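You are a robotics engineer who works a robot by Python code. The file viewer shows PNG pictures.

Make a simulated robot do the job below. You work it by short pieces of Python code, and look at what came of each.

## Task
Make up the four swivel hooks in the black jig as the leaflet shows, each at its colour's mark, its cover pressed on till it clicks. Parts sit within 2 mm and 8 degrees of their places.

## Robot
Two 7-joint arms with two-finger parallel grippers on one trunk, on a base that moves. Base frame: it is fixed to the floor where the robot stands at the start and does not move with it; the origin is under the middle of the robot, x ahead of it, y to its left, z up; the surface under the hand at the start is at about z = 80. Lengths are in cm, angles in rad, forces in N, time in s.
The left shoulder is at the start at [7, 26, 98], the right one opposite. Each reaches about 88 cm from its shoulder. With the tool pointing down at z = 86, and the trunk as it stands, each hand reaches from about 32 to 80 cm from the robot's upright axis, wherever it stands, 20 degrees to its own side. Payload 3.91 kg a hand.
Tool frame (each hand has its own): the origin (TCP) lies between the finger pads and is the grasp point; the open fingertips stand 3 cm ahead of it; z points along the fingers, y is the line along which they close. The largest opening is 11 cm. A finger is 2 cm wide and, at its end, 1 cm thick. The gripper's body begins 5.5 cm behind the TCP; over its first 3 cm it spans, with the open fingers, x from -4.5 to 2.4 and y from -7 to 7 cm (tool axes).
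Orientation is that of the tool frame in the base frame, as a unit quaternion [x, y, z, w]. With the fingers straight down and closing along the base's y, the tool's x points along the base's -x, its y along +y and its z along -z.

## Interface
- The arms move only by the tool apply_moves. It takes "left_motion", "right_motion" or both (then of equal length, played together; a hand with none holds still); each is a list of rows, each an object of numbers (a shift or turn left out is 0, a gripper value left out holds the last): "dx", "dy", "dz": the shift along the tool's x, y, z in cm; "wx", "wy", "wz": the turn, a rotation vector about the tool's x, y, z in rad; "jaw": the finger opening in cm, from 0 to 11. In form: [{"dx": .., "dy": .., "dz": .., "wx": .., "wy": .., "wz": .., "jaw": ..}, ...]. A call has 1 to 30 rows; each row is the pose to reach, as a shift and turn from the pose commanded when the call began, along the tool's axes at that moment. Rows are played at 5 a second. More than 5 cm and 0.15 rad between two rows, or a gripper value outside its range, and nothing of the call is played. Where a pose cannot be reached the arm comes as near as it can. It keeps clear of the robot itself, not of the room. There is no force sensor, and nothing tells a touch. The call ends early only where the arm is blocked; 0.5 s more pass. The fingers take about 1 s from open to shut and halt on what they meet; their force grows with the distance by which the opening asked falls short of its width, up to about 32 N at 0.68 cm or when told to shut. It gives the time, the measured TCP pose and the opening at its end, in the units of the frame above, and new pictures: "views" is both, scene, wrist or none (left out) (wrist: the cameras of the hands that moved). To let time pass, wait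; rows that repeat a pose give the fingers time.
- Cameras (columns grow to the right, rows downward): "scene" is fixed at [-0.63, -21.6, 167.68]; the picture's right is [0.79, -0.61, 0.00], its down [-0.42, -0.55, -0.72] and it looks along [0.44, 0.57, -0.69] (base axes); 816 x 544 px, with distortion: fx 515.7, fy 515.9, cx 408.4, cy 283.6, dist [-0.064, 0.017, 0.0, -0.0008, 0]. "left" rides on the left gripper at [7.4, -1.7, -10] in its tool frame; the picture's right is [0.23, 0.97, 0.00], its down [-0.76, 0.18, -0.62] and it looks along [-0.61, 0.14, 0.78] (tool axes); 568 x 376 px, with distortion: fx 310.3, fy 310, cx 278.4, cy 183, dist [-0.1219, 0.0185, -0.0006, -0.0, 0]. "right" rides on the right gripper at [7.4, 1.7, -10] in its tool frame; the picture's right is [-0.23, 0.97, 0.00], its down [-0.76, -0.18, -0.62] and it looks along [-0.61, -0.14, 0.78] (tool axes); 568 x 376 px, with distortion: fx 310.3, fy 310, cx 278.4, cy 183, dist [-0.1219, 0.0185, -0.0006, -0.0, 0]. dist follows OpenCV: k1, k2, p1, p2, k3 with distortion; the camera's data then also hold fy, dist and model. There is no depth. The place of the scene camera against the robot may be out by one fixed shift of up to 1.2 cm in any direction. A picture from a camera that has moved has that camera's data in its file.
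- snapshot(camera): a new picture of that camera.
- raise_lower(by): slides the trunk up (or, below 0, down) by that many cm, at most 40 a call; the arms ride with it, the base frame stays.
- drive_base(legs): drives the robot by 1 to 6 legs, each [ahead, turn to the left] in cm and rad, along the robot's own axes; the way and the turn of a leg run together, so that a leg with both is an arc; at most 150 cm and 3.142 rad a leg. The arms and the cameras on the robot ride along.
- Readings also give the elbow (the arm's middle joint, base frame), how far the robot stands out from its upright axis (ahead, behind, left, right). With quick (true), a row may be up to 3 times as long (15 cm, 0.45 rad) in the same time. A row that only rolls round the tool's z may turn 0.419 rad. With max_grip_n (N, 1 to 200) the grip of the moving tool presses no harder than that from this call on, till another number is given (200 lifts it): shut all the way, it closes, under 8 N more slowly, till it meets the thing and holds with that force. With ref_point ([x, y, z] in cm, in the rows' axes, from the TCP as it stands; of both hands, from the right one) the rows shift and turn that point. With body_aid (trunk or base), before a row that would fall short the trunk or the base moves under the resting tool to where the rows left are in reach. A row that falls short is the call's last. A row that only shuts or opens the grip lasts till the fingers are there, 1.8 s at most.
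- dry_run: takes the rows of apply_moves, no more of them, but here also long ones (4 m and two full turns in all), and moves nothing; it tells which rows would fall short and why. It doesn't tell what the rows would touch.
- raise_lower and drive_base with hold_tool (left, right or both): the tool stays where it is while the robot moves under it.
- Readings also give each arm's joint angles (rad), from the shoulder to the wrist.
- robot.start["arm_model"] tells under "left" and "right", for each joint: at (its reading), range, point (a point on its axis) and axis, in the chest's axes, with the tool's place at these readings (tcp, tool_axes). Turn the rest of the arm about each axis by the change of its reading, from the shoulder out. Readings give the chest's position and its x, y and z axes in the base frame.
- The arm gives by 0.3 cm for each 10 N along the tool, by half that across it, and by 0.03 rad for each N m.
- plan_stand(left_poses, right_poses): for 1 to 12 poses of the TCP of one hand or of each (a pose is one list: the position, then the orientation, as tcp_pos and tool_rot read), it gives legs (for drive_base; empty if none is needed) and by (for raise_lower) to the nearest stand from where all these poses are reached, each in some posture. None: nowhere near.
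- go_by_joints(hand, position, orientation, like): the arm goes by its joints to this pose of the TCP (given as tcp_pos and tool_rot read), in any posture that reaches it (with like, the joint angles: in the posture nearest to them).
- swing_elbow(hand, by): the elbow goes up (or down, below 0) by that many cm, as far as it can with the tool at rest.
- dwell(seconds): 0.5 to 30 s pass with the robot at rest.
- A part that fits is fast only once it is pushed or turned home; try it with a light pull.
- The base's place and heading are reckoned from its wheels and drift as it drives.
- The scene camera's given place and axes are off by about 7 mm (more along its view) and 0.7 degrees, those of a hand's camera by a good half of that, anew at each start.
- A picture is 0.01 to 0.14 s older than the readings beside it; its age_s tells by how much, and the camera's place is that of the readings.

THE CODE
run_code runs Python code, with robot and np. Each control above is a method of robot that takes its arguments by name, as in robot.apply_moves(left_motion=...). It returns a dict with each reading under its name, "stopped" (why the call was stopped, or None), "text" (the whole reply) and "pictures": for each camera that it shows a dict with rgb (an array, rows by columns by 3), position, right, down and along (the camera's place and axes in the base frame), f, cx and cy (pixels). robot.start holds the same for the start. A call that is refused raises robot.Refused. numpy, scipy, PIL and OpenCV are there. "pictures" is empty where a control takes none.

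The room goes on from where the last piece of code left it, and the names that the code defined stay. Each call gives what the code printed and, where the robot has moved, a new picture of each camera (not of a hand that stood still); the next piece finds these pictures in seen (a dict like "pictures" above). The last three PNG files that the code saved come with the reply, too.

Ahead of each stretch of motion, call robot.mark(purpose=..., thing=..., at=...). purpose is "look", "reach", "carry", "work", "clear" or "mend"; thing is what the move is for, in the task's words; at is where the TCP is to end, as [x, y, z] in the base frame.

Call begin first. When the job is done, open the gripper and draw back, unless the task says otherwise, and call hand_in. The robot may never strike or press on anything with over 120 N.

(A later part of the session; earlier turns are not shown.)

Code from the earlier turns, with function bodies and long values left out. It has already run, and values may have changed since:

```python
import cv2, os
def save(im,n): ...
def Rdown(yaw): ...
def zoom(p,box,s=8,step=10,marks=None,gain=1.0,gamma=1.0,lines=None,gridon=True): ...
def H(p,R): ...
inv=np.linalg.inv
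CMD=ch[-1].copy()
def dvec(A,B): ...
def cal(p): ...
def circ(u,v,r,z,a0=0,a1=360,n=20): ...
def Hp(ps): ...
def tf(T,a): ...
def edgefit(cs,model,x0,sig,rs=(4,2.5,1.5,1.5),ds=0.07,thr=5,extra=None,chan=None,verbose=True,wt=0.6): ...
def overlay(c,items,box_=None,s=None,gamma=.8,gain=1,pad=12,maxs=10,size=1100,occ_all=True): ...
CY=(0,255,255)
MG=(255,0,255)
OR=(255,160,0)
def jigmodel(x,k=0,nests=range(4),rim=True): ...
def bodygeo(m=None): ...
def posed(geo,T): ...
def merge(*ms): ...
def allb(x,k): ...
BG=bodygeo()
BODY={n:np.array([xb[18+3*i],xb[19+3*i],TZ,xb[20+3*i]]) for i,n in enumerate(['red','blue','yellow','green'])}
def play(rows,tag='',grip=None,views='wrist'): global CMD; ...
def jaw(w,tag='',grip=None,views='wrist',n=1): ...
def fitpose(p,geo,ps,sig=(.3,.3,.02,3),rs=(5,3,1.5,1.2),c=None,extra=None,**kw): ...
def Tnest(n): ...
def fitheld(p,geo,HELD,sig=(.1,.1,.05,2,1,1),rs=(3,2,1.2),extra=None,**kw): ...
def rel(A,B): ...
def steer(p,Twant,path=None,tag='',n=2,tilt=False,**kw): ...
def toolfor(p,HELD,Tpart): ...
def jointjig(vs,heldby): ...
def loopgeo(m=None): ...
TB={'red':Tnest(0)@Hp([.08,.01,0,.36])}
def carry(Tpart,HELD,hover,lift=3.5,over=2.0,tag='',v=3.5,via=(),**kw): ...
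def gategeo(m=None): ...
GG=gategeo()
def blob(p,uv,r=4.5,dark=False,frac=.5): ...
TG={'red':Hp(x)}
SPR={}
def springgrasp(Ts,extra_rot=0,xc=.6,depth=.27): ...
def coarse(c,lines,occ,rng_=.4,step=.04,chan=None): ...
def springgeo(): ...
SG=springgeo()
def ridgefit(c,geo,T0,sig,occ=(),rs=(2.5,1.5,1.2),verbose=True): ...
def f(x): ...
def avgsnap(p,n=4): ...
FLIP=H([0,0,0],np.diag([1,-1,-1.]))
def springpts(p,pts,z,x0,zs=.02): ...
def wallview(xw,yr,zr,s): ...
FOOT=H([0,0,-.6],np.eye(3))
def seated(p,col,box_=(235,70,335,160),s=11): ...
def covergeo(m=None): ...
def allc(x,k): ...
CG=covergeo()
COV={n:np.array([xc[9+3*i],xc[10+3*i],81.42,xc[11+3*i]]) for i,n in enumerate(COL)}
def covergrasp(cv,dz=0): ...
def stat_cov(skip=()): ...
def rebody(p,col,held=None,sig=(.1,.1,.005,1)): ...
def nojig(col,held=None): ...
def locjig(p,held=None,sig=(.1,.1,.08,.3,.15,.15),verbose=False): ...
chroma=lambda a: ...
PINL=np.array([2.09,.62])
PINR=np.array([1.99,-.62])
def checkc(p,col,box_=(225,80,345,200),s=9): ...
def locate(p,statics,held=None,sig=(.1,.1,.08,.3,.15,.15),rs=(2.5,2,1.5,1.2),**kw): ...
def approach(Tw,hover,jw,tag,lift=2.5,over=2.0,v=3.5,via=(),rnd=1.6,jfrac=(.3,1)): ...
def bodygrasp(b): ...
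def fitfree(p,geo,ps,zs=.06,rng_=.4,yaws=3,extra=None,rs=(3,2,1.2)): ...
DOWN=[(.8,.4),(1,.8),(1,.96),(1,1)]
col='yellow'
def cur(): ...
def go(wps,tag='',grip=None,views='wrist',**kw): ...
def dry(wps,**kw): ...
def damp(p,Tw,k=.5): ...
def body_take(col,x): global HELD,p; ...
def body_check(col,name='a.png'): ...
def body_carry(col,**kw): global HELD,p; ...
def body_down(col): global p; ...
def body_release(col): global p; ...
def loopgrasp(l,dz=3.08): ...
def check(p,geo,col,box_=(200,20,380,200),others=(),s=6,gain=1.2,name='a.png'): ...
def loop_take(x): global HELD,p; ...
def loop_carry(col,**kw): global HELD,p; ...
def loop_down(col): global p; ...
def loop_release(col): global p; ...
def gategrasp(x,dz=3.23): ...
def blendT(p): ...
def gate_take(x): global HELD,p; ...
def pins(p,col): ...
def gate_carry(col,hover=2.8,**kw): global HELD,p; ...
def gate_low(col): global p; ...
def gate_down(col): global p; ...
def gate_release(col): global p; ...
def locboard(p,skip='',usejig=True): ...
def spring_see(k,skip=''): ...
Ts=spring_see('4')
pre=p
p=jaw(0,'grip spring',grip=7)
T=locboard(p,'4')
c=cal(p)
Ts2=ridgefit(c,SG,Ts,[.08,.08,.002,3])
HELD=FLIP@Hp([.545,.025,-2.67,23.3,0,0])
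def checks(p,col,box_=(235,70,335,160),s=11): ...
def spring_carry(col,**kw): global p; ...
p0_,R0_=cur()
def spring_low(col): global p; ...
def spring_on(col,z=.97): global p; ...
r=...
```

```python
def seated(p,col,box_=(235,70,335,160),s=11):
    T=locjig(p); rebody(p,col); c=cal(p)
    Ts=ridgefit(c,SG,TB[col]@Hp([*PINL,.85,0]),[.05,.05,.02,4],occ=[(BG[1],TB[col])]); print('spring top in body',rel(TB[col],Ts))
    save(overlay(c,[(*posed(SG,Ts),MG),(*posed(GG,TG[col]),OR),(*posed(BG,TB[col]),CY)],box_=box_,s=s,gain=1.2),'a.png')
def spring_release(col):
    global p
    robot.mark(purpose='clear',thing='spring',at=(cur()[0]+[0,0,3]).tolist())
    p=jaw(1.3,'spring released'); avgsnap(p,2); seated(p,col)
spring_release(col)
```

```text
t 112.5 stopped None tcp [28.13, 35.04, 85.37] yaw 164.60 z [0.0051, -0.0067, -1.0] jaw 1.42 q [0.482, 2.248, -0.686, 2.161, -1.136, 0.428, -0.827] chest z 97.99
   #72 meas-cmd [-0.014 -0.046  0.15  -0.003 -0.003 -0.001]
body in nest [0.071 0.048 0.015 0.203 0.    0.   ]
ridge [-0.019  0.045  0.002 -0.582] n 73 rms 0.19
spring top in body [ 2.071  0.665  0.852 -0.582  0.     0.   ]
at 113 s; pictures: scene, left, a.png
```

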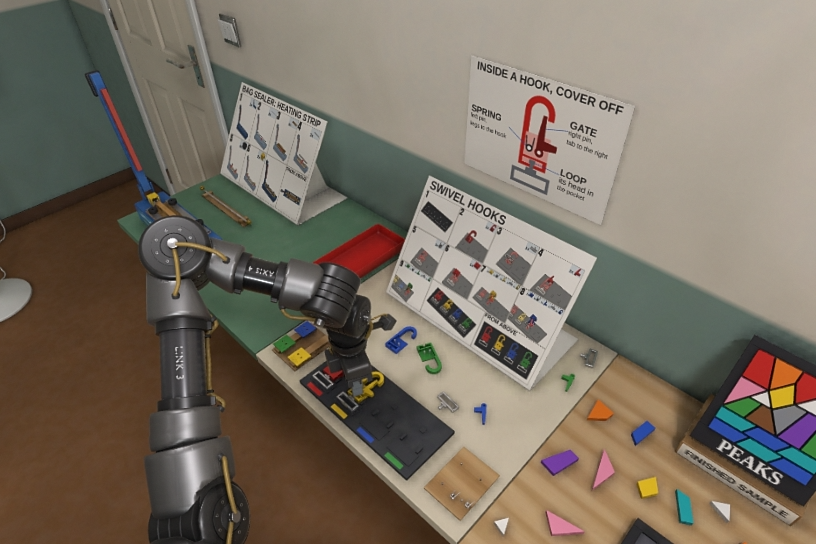

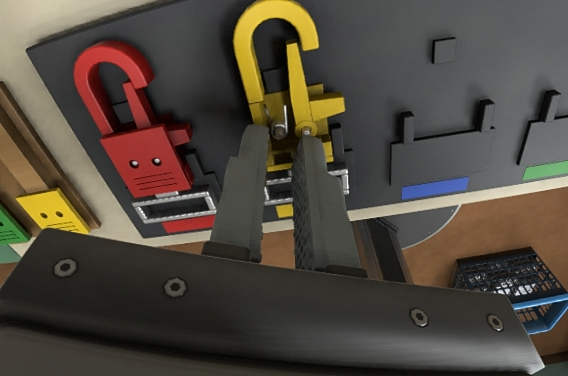

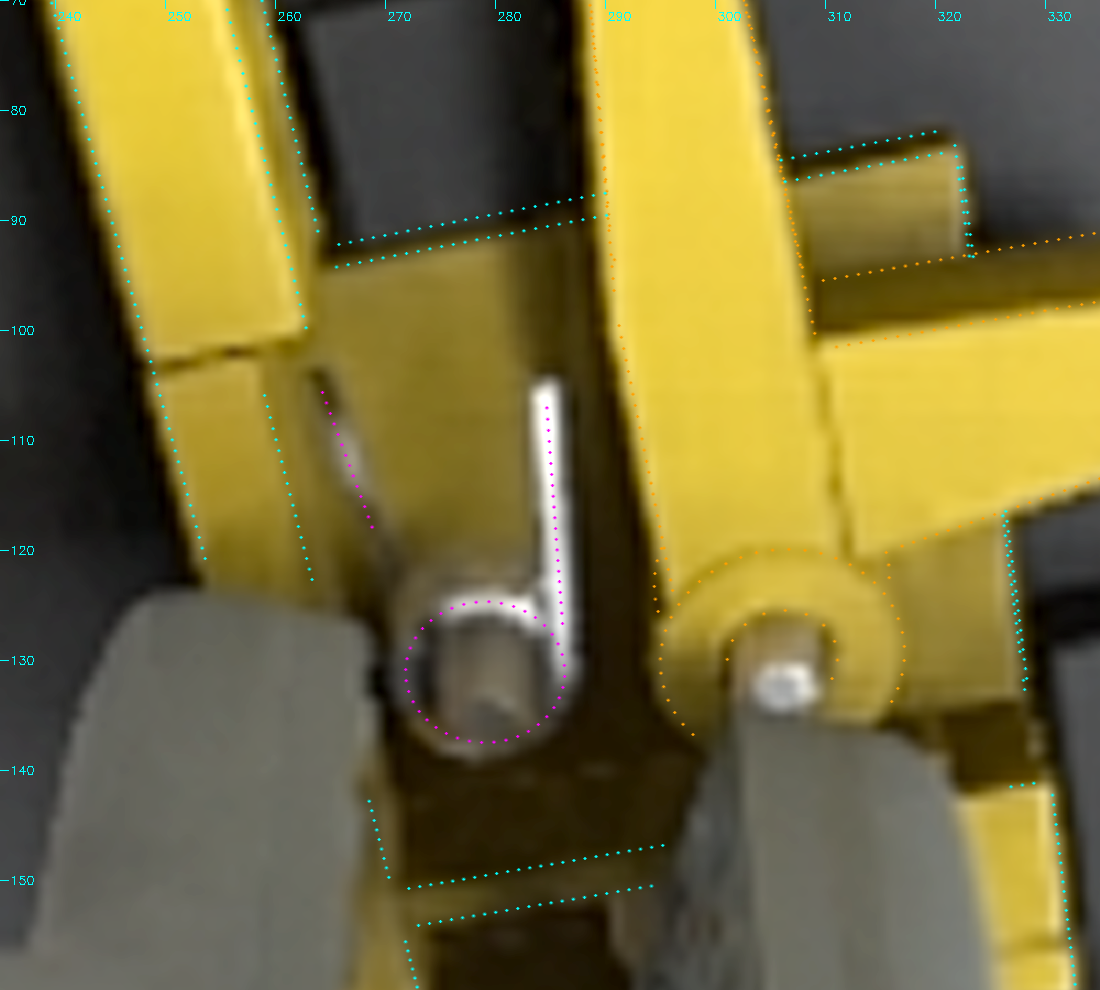

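```python
def cover_see(col,name='a.png'):
    T=locjig(p); x=fitfree(p,CG,COV[col],zs=.03); COV[col]=x; print('cover in tool',(inv(T)@Hp(x))[:3,3],'T-cmd',dvec(T,CMD))
    save(overlay(cal(p),[(*posed(CG,Hp(x)),CY)],pad=40),name); return x
Tw=covergrasp(COV[col]); robot.mark(purpose='reach',thing=col+' cover',at=Tw[:3,3].tolist())
p=approach(Tw,1.0,4.1,'above cover',lift=1.8,over=1.8,v=2.6,rnd=1.2)
x=cover_see(col)
```

```text
t 114.8 stopped None tcp [23.37, 50.21, 85.33] yaw -171.28 z [0.0044, -0.0057, -1.0] jaw 4.1 q [0.737, 2.41, -1.148, 1.946, -1.14, 0.468, -0.934] chest z 97.99
   #73 meas-cmd [-0.033  0.12   0.02  -0.002 -0.002 -0.004]
fit [21.391 49.779 81.421  9.249] sd [0.008 0.007 0.016 0.141] n [326] rms 0.20
cover in tool [-2.011  0.238  3.937] T-cmd [-0.099  0.256  0.064 -0.003 -0.008 -0.004]
at 115 s; pictures: scene, left, a.png
```

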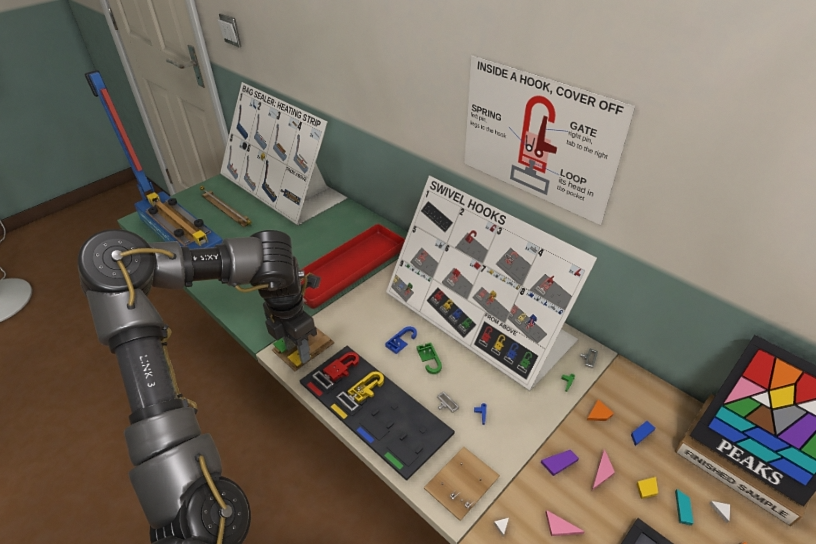

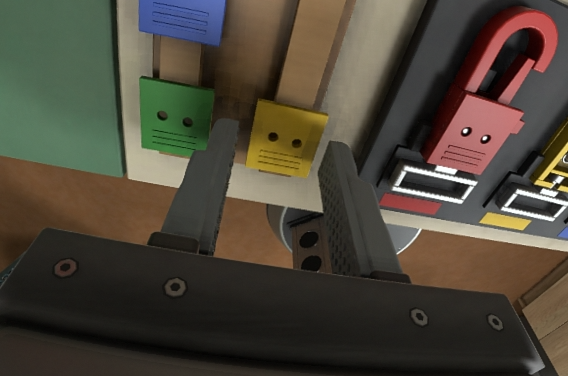

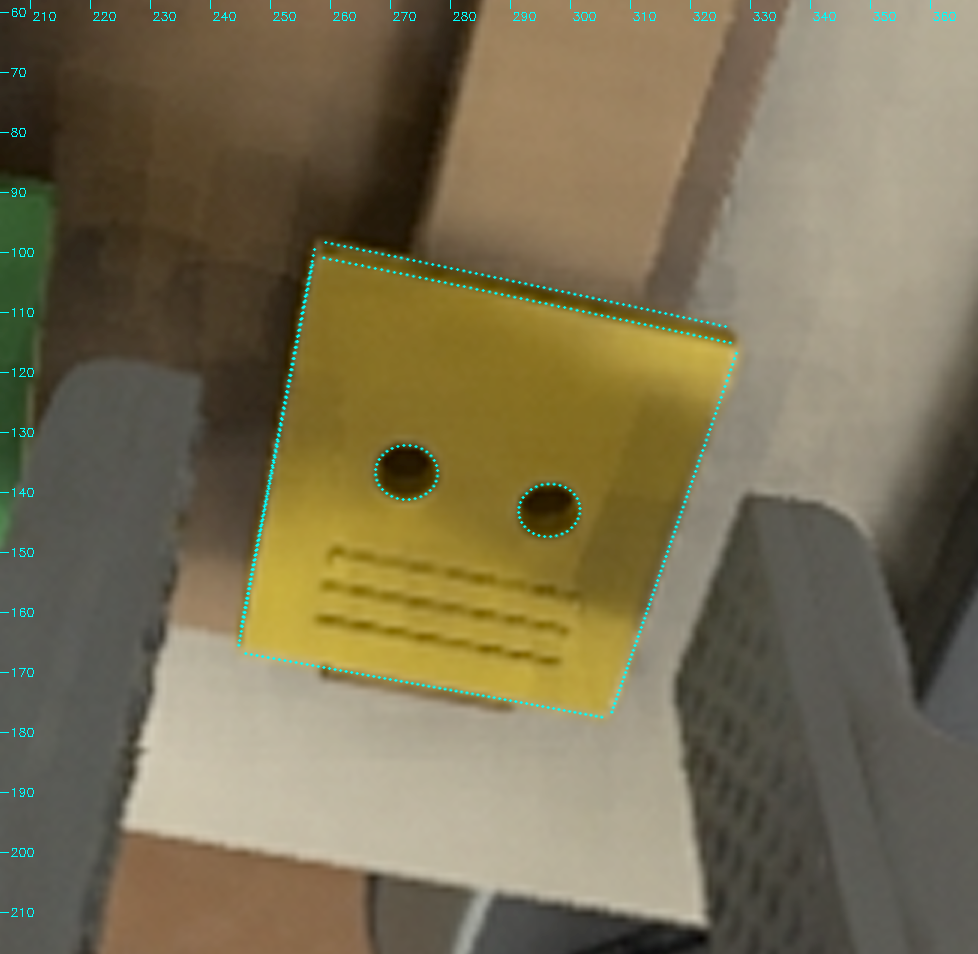

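```python
def cover_take(col,x,k=.3):
    global p,HELD
    p=steer(p,damp(p,covergrasp(x,.04),k),path=DOWN,tag='at cover'); x=cover_see(col)
    z=(inv(p['T'])@Hp(x))[2,3]
    if abs(z-3.02)>.1: print('height off'); return False
    p=jaw(0,'grip cover',grip=12)
    T=locjig(p); x=fitpose(p,CG,x,sig=(.15,.15,.03,2),rs=(4,2,1.2)); HELD=inv(T)@Hp(x); print('cover in tool',HELD[:3,3]); return True
ok=cover_take(col,x)
```

```text
t 115.8 stopped None tcp [23.47, 50.01, 84.44] yaw -170.94 z [0.0043, -0.0037, -1.0] jaw 4.1 q [0.745, 2.395, -1.162, 1.955, -1.133, 0.445, -0.911] chest z 97.99
   #74 meas-cmd [-0.041  0.102  0.094  0.    -0.002 -0.007]
fit [21.397 49.778 81.437  9.135] sd [0.009 0.006 0.015 0.132] n [326] rms 0.19
cover in tool [-2.097 -0.021  2.989] T-cmd [-0.068  0.202  0.097 -0.001 -0.007 -0.004]
t 117.4 stopped None tcp [23.52, 50.02, 84.48] yaw -170.82 z [0.0046, -0.0077, -1.0] jaw 3.32 q [0.744, 2.393, -1.162, 1.951, -1.133, 0.449, -0.913] chest z 97.99
   #75 meas-cmd [ 0.009  0.112  0.134 -0.004 -0.003 -0.005]
fit [21.373 49.78  81.422  9.035] sd [0.01  0.01  0.018 0.161] n [227] rms 0.17
cover in tool [-2.17  -0.025  3.038]
at 117 s; pictures: scene, left, a.png
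```

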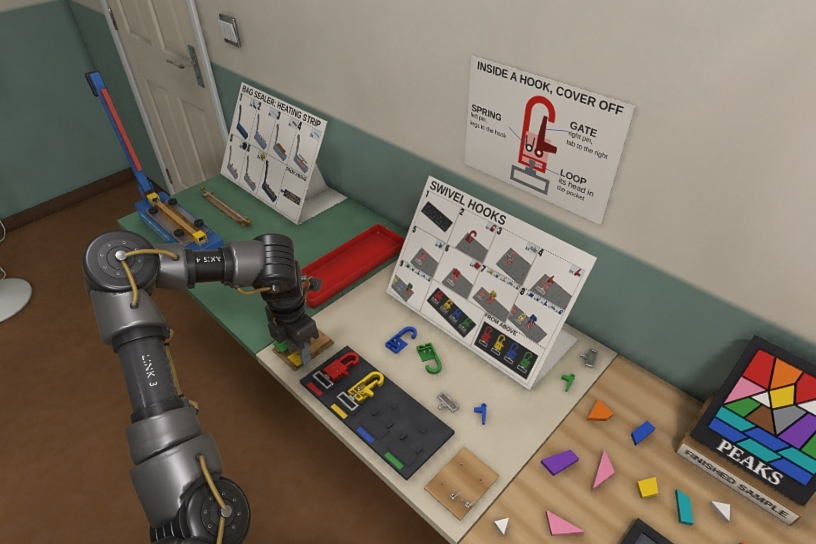

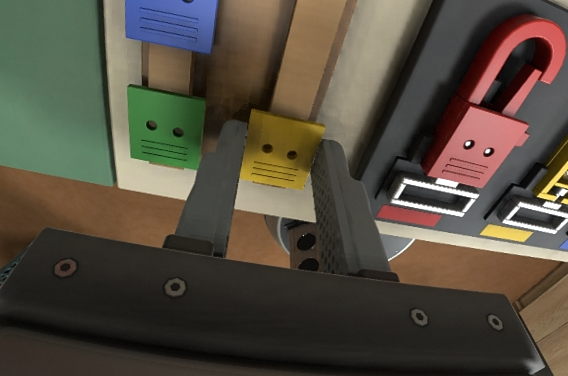

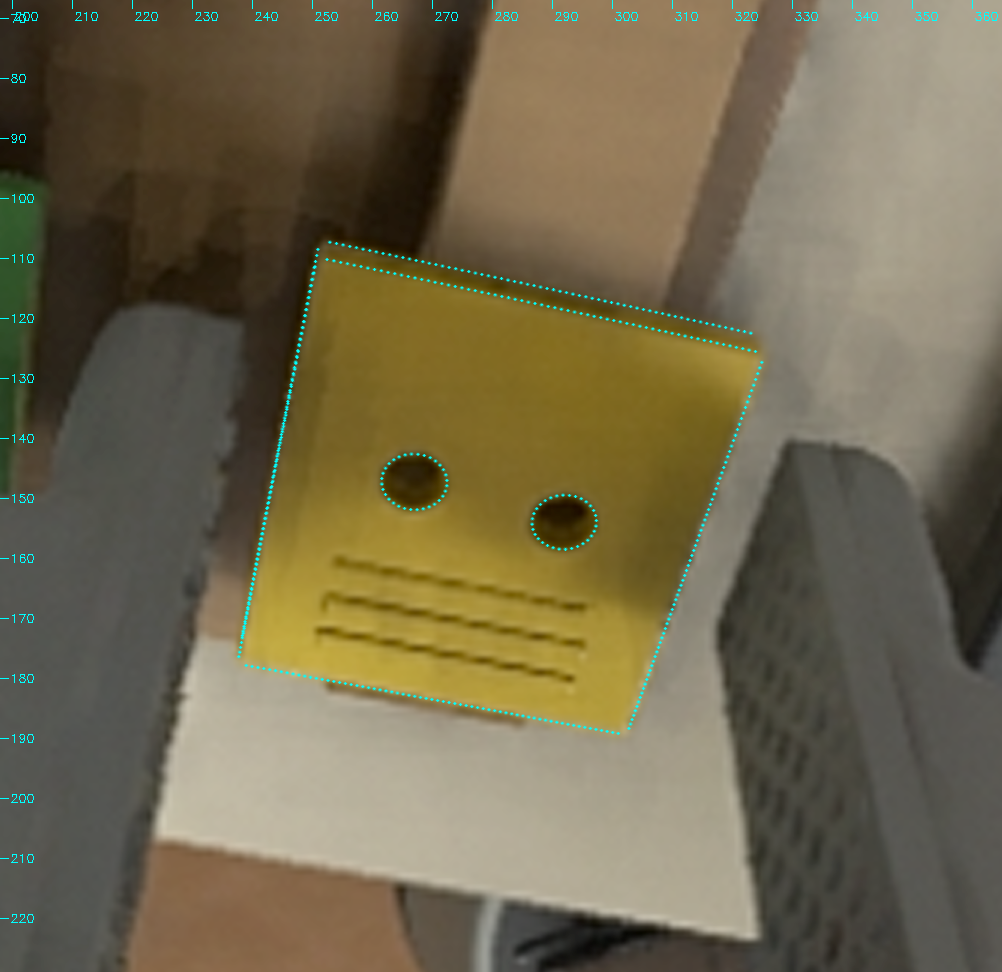

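```python
def cover_carry(col):
    global p,HELD
    del COV[col]
    Tc=TB[col]@H([0,0,1.05],np.eye(3)); robot.mark(purpose='carry',thing=col+' cover',at=(Tc@inv(HELD))[:3,3].tolist())
    p=carry(Tc,HELD,.42,lift=3.2,over=1.9,tag='cover over body',v=2.6,rnd=1.3); avgsnap(p,2)
    H2=fitheld(p,CG,HELD,sig=(.1,.1,.01,1,.3,.3),verbose=False); print('shift in hand',rel(HELD,H2)); HELD=H2
    return checkc(p,col)
r=cover_carry(col)
```

```text
t 119.9 stopped None tcp [28.78, 34.51, 85.7] yaw -170.48 z [0.0133, -0.0149, -0.9998] jaw 3.32 q [0.478, 2.229, -0.649, 2.145, -1.161, 0.433, -0.384] chest z 97.99
   #76 meas-cmd [-0.08   0.124  0.078 -0.004 -0.003  0.   ]
shift in hand [ 0.012 -0.035 -0.001  0.432 -0.05  -0.338]
cover in body [-0.051  0.024  1.52   0.498 -0.234 -0.574] T-cmd [-0.016  0.058  0.12   0.002 -0.003 -0.003]
at 120 s; pictures: scene, left, a.png
```

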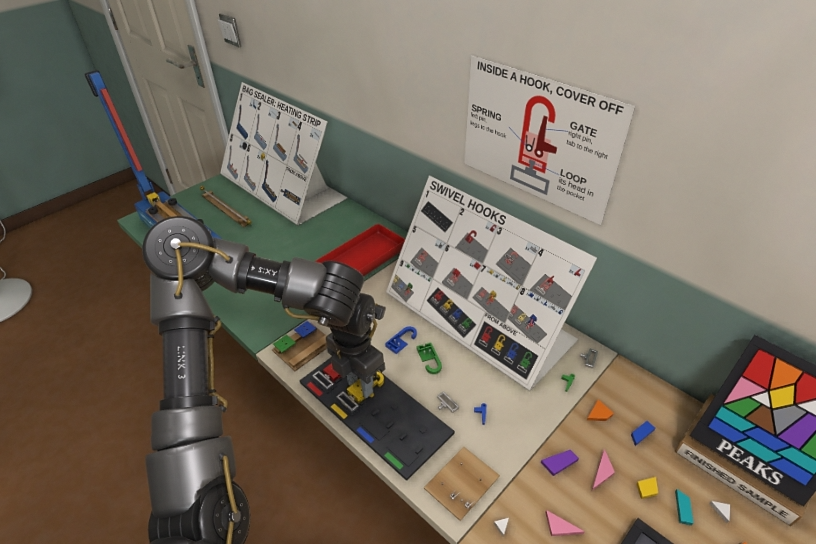

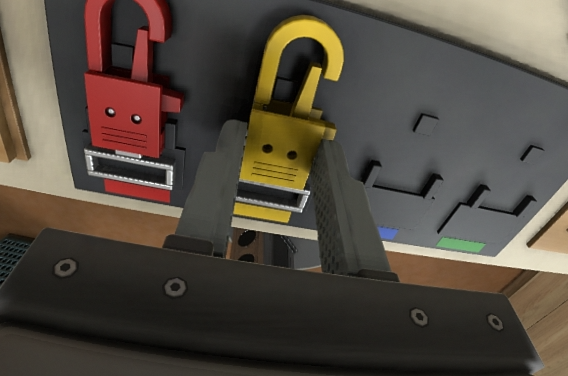

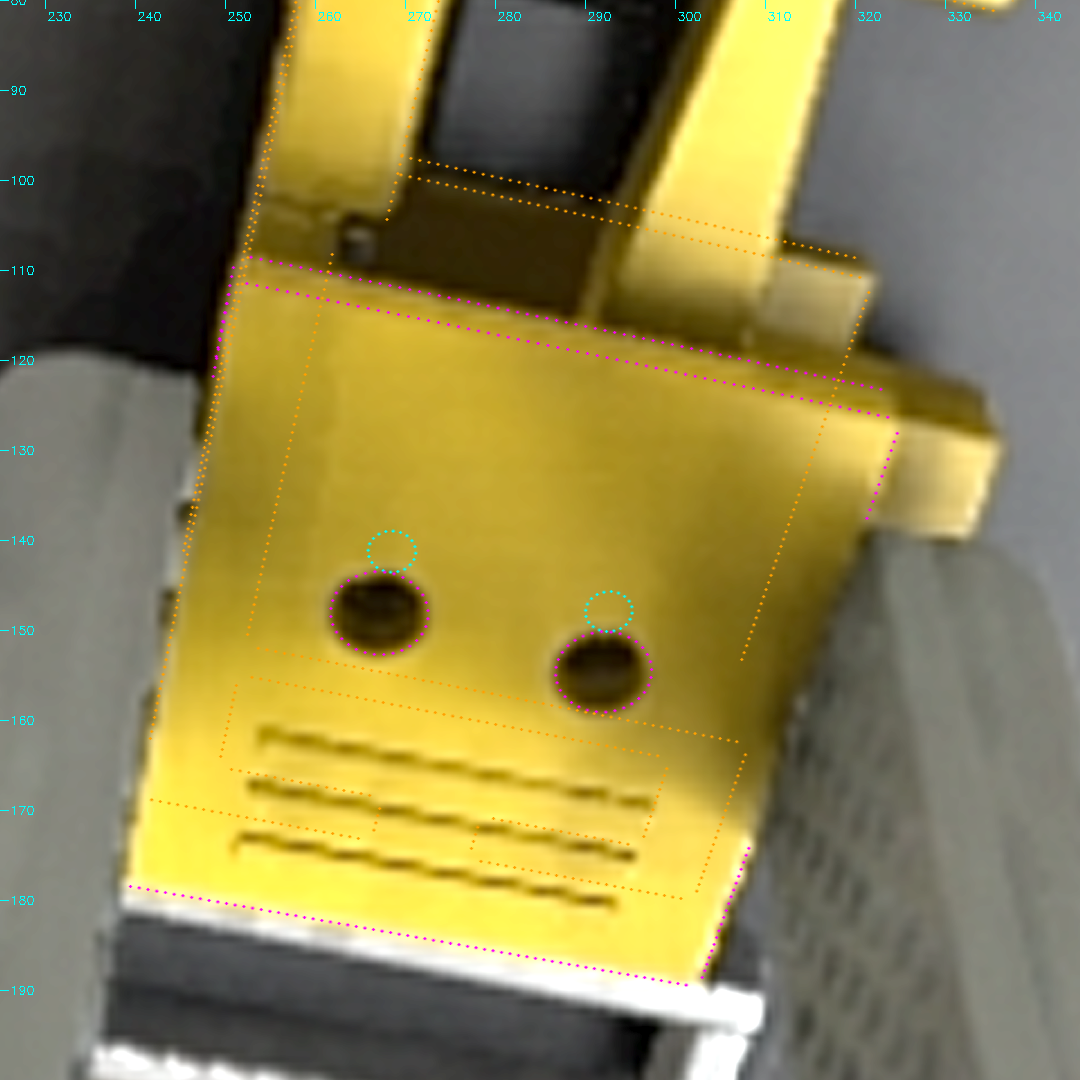

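```python
def cover_on(col):
    global p
    p=steer(p,damp(p,toolfor(p,HELD,TB[col]@Hp([0.01,0,1.06,0])),.3),path=[(1,.15),(1,.35),(1,.7),(1,1)],tag='cover on')
    avgsnap(p,2); print('shift in hand',rel(HELD,fitheld(p,CG,HELD,sig=(.1,.1,.02,1,1,1),verbose=False))); return checkc(p,col)
r=cover_on(col)
```

```text
t 120.9 stopped None tcp [29.0, 34.44, 85.25] yaw -171.05 z [0.0112, -0.0152, -0.9998] jaw 3.32 q [0.478, 2.22, -0.656, 2.145, -1.157, 0.424, -0.393] chest z 98.09
   #77 meas-cmd [ 0.099  0.069  0.089 -0.004 -0.001 -0.001]
shift in hand [ 0.001  0.002  0.016  0.14  -0.653  0.17 ]
cover in body [ 0.019 -0.009  1.163 -0.033 -0.261 -0.605] T-cmd [ 0.02   0.033  0.224  0.001 -0.003 -0.003]
at 121 s; pictures: scene, left, a.png
```

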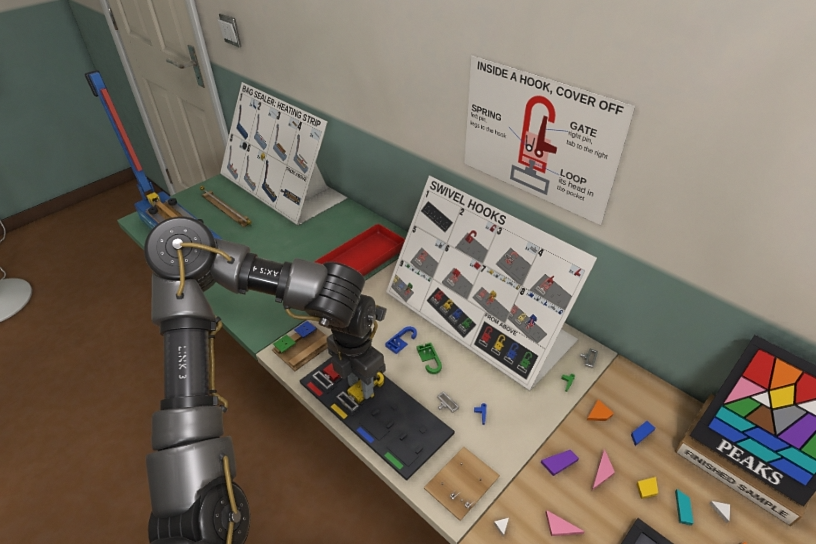

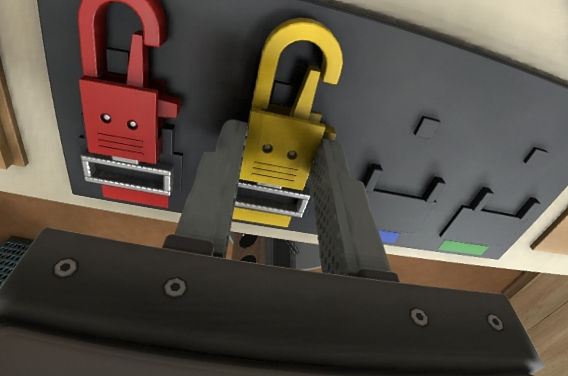

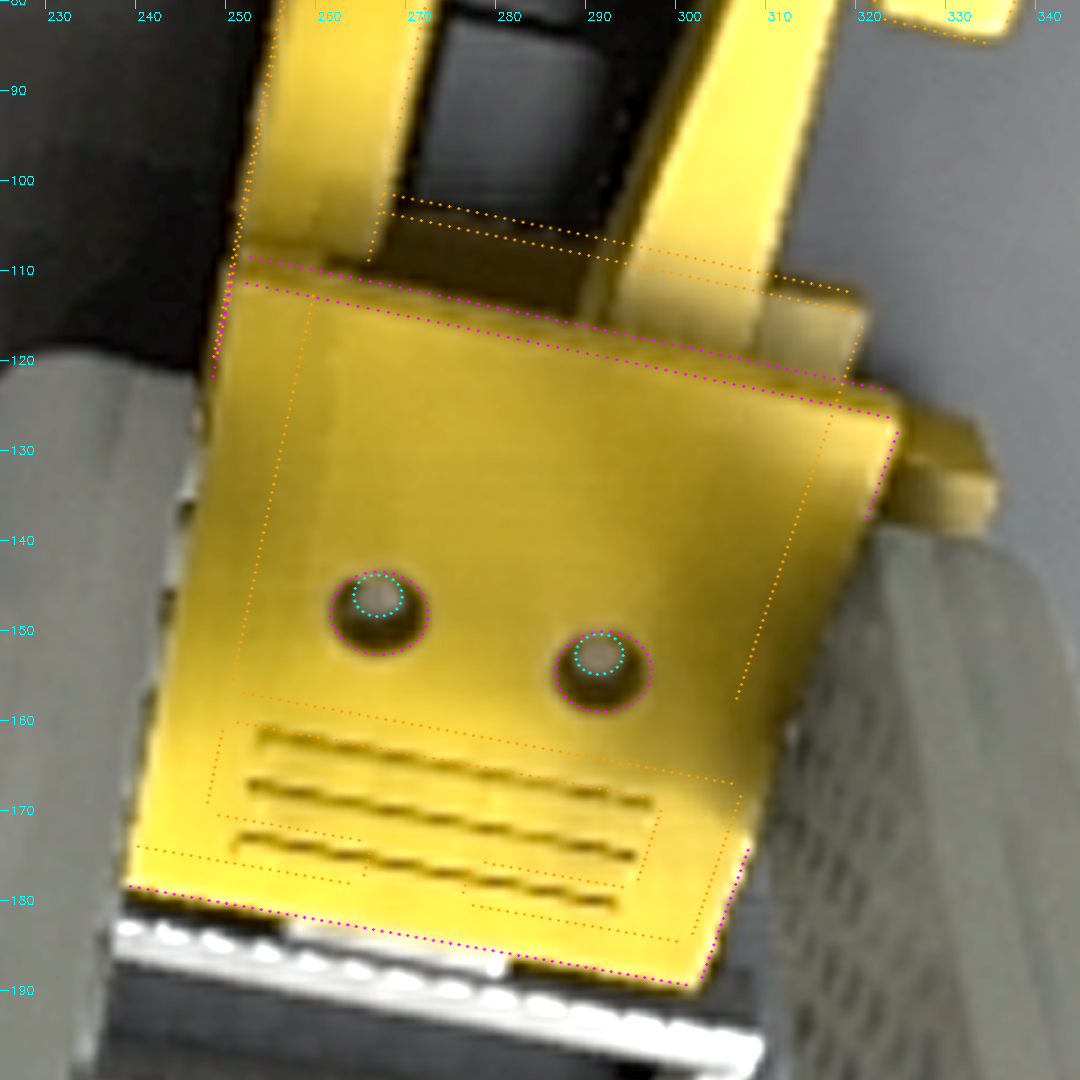

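```python
def cover_press(col):
    global p
    robot.mark(purpose='work',thing=col+' cover',at=(cur()[0]-[0,0,.1]).tolist())
    a=play([dict(dz=.05),dict(dz=.25),dict(dz=.5),dict(dz=.72),dict(dz=.8)],'cover press',grip=30); avgsnap(a,2); p=a; checkc(p,col)
    p=play([dict(dz=-.45),dict(dz=-.85),dict(dz=-1.05)],'cover pull'); avgsnap(p,2); r=checkc(p,col)
    save(np.hstack([zoom(a,(225,0,365,215),5,gain=1.3),zoom(p,(225,0,365,215),5,gain=1.3)]),'b.png')
    g=lambda q:cv2.cvtColor(q['rgb'],cv2.COLOR_RGB2GRAY).astype(np.float32)
    for nm,(x0,y0,x1,y1) in dict(hook=(275,10,345,60),holes=(258,138,300,162),loop=(240,180,305,205),jig=(400,100,470,215)).items():
        w=np.eye(2,3,dtype=np.float32)
        try: cv2.findTransformECC(g(a)[y0:y1,x0:x1].copy(),g(p)[y0:y1,x0:x1].copy(),w,cv2.MOTION_TRANSLATION,(3,60,1e-5),None,3); print(nm,w[:,2],end='; ')
        except Exception as e: print(nm,'?')
    return r
r=cover_press(col)
```

```text
t 122.0 stopped None tcp [28.91, 34.34, 85.24] yaw -171.05 z [0.0084, -0.0054, -1.0] jaw 3.28 q [0.464, 2.213, -0.651, 2.142, -1.161, 0.417, -0.391] chest z 97.96
   #78 meas-cmd [ 0.001 -0.022  0.879  0.006  0.002 -0.001]
cover in body [-0.017  0.006  1.042  0.02   0.255 -0.519] T-cmd [-0.018  0.027  0.9    0.01  -0.    -0.002]
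t 123.1 stopped None tcp [28.95, 34.47, 85.4] yaw -171.17 z [0.0046, -0.0077, -1.0] jaw 3.28 q [0.463, 2.22, -0.642, 2.14, -1.164, 0.433, -0.393] chest z 98.03
   #79 meas-cmd [ 0.052  0.096 -0.011  0.004  0.006 -0.003]
cover in body [ 0.045 -0.048  1.265 -0.047  0.103 -0.178] T-cmd [ 0.08  -0.019  0.061  0.006  0.005 -0.004]
hook [-0.029 -0.184]; holes [-0.099 -0.085]; loop [-1.041 -0.307]; jig [-2.791 -2.096];
at 123 s; pictures: scene, a.png, b.png
```

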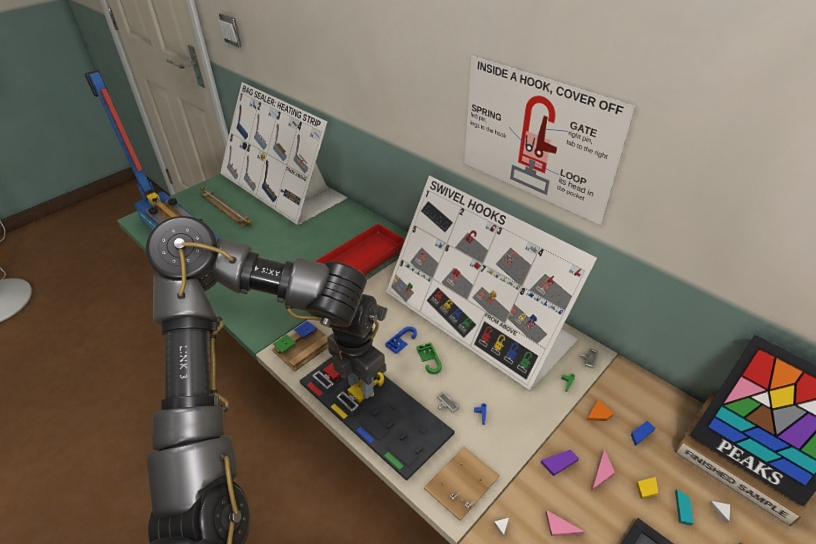

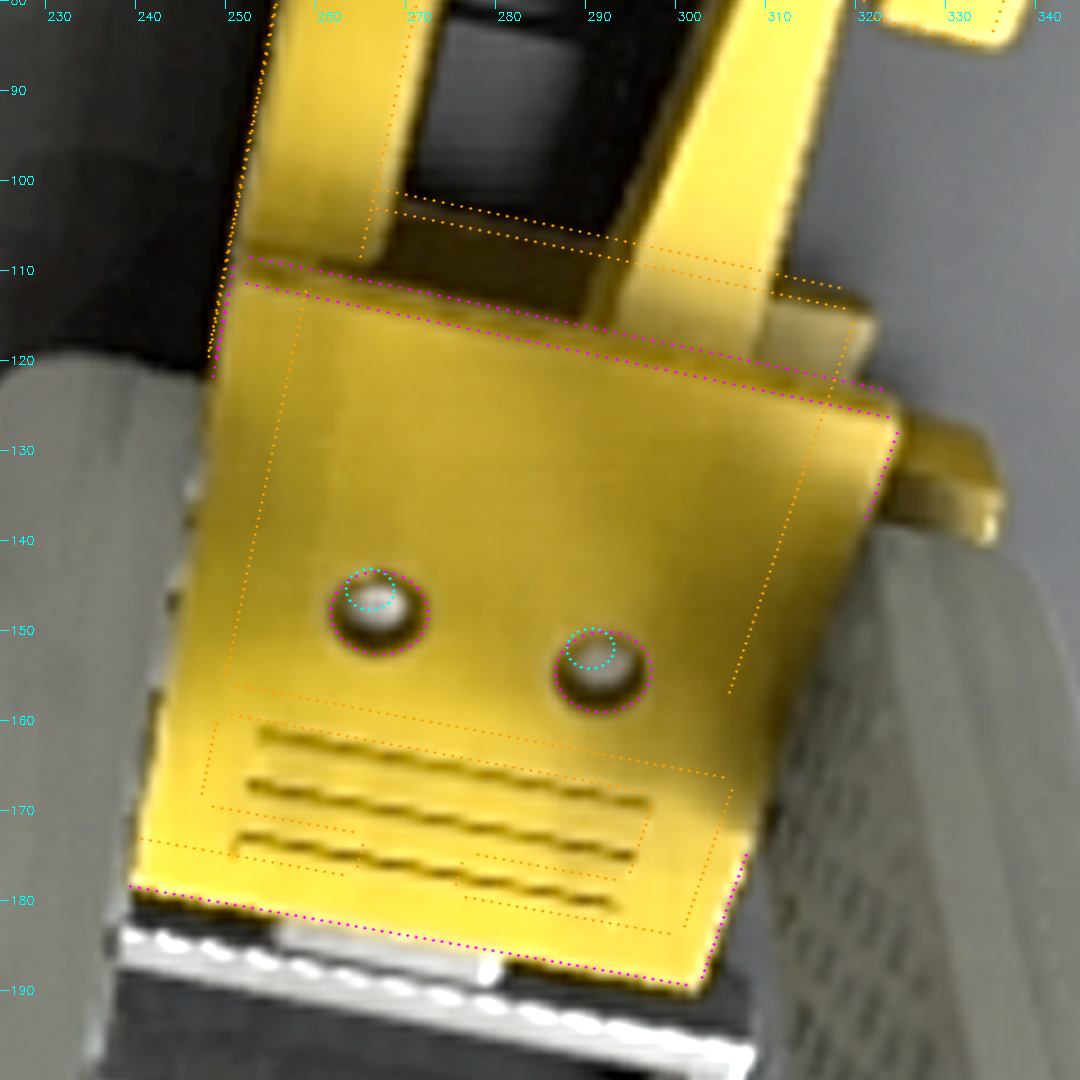

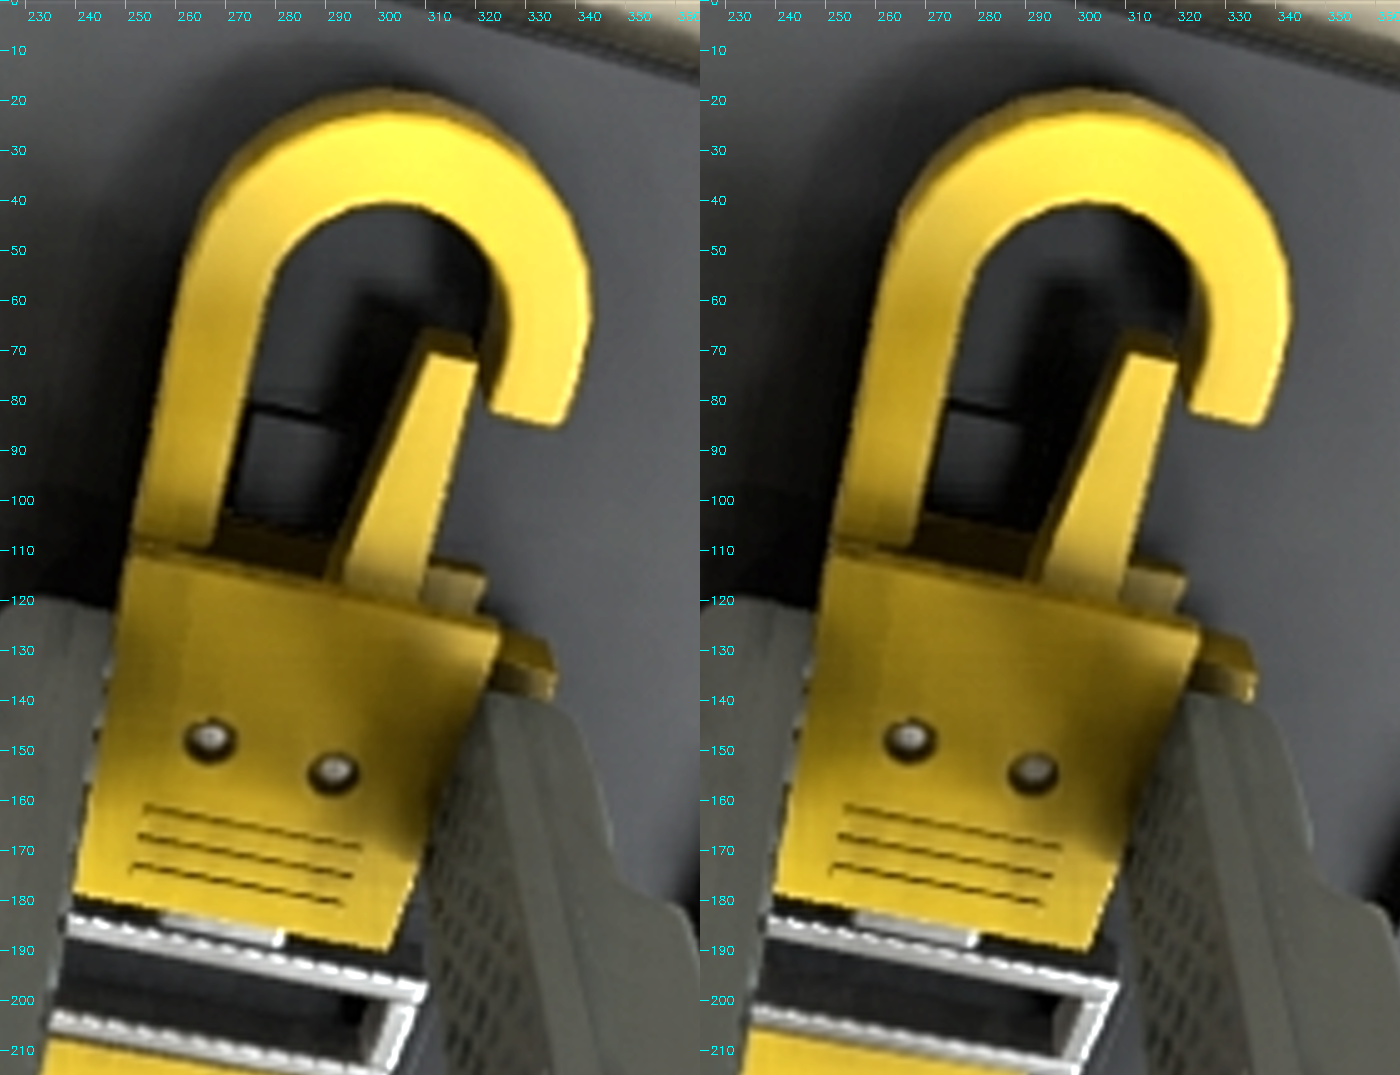

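```python
p=play([dict(dz=.12),dict(dz=.22)],'set down',views='none')
print(cur()[:3,3])
robot.mark(purpose='clear',thing='yellow cover',at=[float(v) for v in cur()[:3,3]])
p=jaw(4.4)
import inspect
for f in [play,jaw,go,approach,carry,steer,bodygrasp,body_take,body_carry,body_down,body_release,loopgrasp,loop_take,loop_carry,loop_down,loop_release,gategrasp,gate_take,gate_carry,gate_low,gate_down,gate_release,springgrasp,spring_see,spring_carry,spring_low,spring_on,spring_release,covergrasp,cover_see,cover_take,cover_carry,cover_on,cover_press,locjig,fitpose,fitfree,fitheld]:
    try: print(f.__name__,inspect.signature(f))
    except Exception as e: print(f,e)
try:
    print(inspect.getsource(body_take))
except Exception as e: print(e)
```

```text
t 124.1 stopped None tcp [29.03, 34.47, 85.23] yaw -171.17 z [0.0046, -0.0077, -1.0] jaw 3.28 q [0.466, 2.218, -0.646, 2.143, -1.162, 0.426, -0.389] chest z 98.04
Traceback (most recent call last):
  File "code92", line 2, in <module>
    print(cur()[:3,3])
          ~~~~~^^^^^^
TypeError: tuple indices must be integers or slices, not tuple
at 124 s; pictures: scene
```

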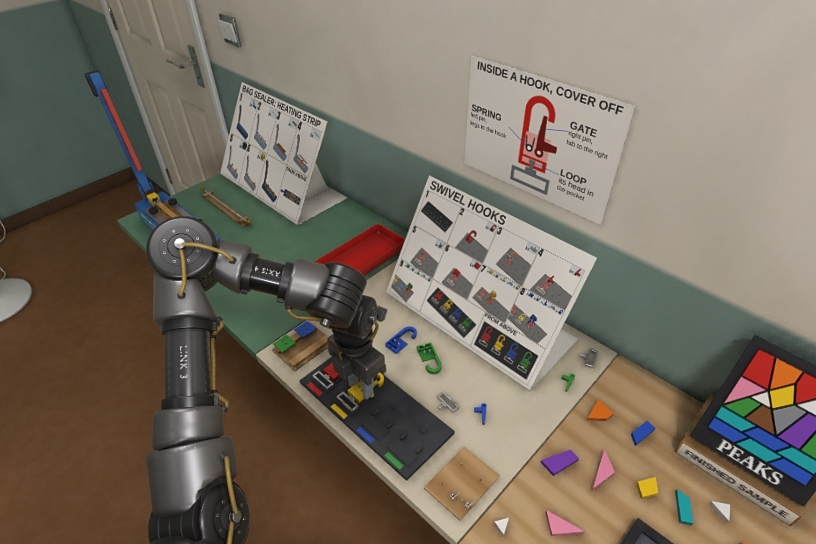

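```python
print(cur())
robot.mark(purpose='clear',thing='yellow cover',at=[float(v) for v in cur()[0]])
p=jaw(4.4)
```

```text
(array([28.97 , 34.371, 85.251]), array([[ 0.988,  0.153,  0.009],
       [ 0.153, -0.988, -0.007],
       [ 0.007,  0.008, -1.   ]]))
t 124.9 stopped None tcp [29.07, 34.49, 85.18] yaw -171.05 z [0.0046, -0.0077, -1.0] jaw 4.4 q [0.464, 2.217, -0.648, 2.142, -1.162, 0.426, -0.391] chest z 98.04
   #80 meas-cmd [ 0.17   0.119 -0.011  0.004  0.006 -0.001]
at 125 s; pictures: scene, left
```

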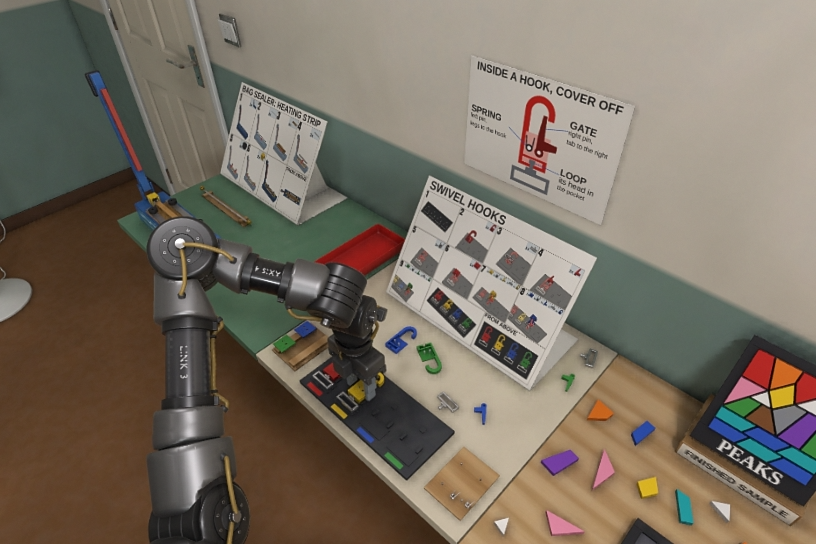

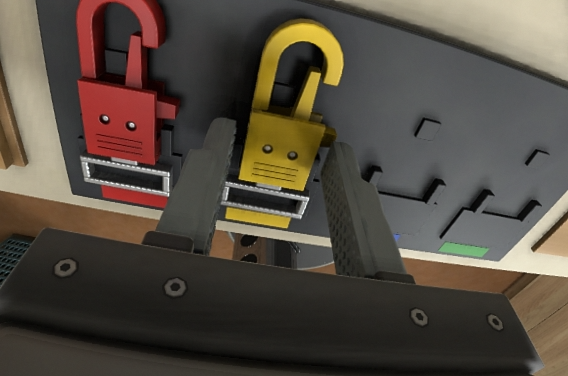

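```python
T=locjig(p,(CG,HELD)); x=fitpose(p,CG,rel(np.eye(4),TB['yellow']@Hp([0,0,1.05,0]))[:4],sig=(.15,.15,.08,2),rs=(3,2,1.2),verbose=False); print('yellow cover in nest',rel(Tnest(1),Hp(x)))
x=fitpose(p,CG,rel(np.eye(4),TB['red']@Hp([0,0,1.05,0]))[:4],sig=(.15,.15,.08,2),rs=(3,2,1.2),verbose=False); print('red cover in nest',rel(Tnest(0),Hp(x)))
col='blue'
Tw=bodygrasp(BODY[col]); print(Tw[:3,3],BODY)
robot.mark(purpose='reach',thing='blue hook body',at=Tw[:3,3].tolist())
p=approach(Tw,1.4,4.4,'over blue body',lift=2.2,over=2.4)
x=fitfree(p,BG,BODY[col]); print(x)
save(overlay(cal(p),[(*posed(BG,Hp(x)),CY)],pad=40),'a.png')
```

```text
yellow cover in nest [ 0.11  -0.006  1.125  0.2    0.     0.   ]
red cover in nest [ 0.037  0.048  1.111 -0.266  0.     0.   ]
[41.13  40.539 83.71 ] {'red': array([38.891, 46.083, 80.15 ,  7.459]), 'blue': array([40.54 , 40.432, 80.15 , 10.262]), 'yellow': array([35.146, 56.759, 80.15 , -0.129]), 'green': array([  46.874,   36.666,   80.15 , -108.615])}
t 126.7 stopped None tcp [41.27, 40.53, 85.14] yaw -169.67 z [-0.0013, -0.0081, -1.0] jaw 4.4 q [0.07, 2.129, -0.525, 1.527, -1.147, 0.581, -0.77] chest z 98.04
   #81 meas-cmd [ 0.21  -0.009  0.09  -0.004  0.003 -0.003]
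fit [40.714 40.479 80.184 10.459] sd [0.006 0.005 0.013 0.061] n [557] rms 0.29
[40.714 40.479 80.184 10.459]
at 127 s; pictures: scene, left, a.png
```

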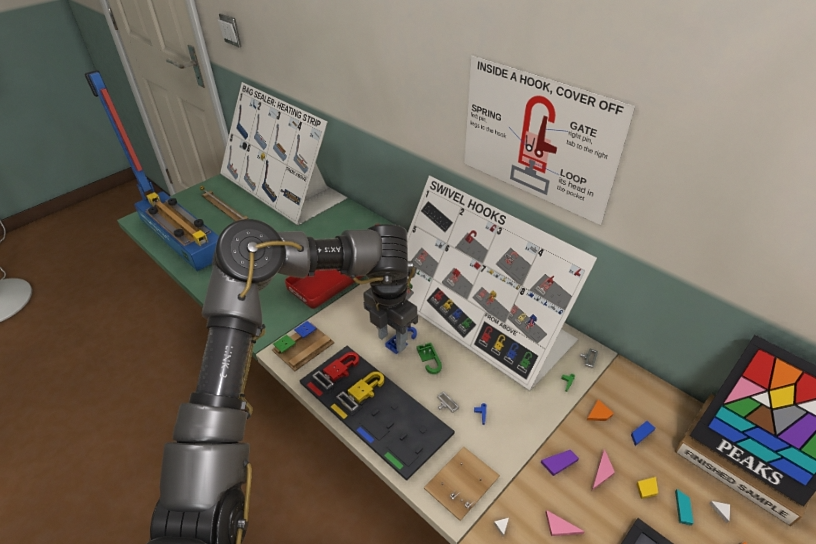

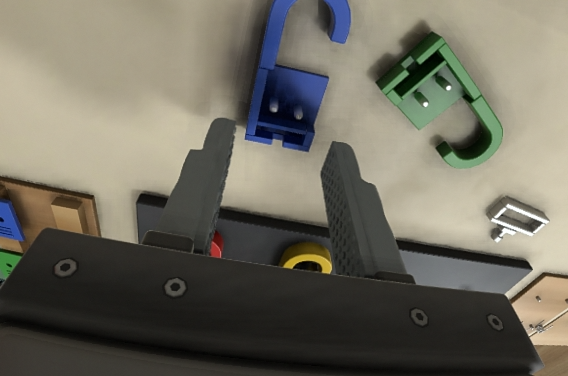

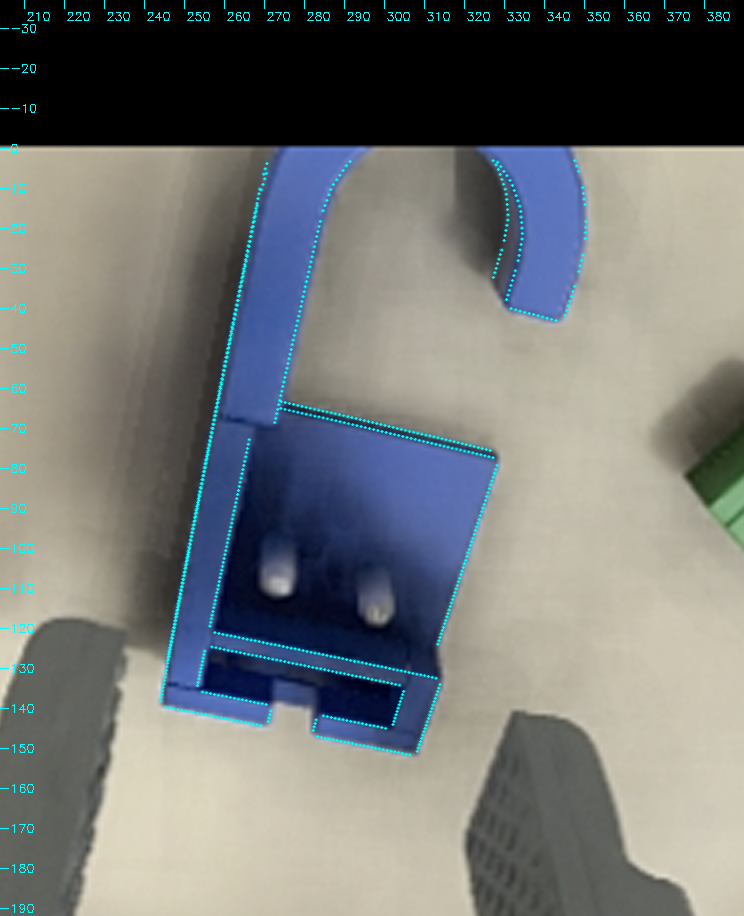

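```python
body_take(col,x)
print(p['jaw'] if 'jaw' in p else p.keys())
body_carry(col)
```

```text
t 127.8 stopped None tcp [41.14, 40.63, 83.69] yaw -169.33 z [0.0006, -0.006, -1.0] jaw 4.4 q [0.077, 2.103, -0.541, 1.532, -1.134, 0.552, -0.754] chest z 98.04
   #82 meas-cmd [ 0.042  0.027  0.036 -0.002  0.001  0.001]
fit [40.547 40.417 80.166 10.113] sd [0.005 0.005 0.01  0.063] n [578] rms 0.30
in tool [-0.62   0.079  3.525]
t 128.8 stopped None tcp [41.16, 40.58, 83.68] yaw -169.33 z [-0.0014, -0.0062, -1.0] jaw 3.31 q [0.073, 2.103, -0.538, 1.532, -1.134, 0.553, -0.754] chest z 98.04
   #83 meas-cmd [ 0.062 -0.023  0.026 -0.002  0.003  0.001]
fit [40.506 40.457 80.177  9.774] sd [0.005 0.006 0.01  0.073] n [528] rms 0.30
in tool [-0.686 -0.02   3.554]
3.31
t 131.2 stopped None tcp [28.69, 26.56, 85.42] yaw -170.25 z [-0.0011, -0.0101, -0.9999] jaw 3.31 q [0.262, 2.15, -0.319, 2.243, -1.182, 0.426, -0.099] chest z 98.04
   #84 meas-cmd [ 0.066 -0.037 -0.015 -0.     0.002 -0.004]
shift in hand [ 0.008 -0.016  0.002  0.211  0.027 -0.057]
body in nest [ 0.075 -0.034  0.734  0.289 -0.259 -0.126] T-cmd [ 0.042 -0.004 -0.007 -0.001  0.    -0.003]
at 131 s; pictures: scene, left, a.png
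```

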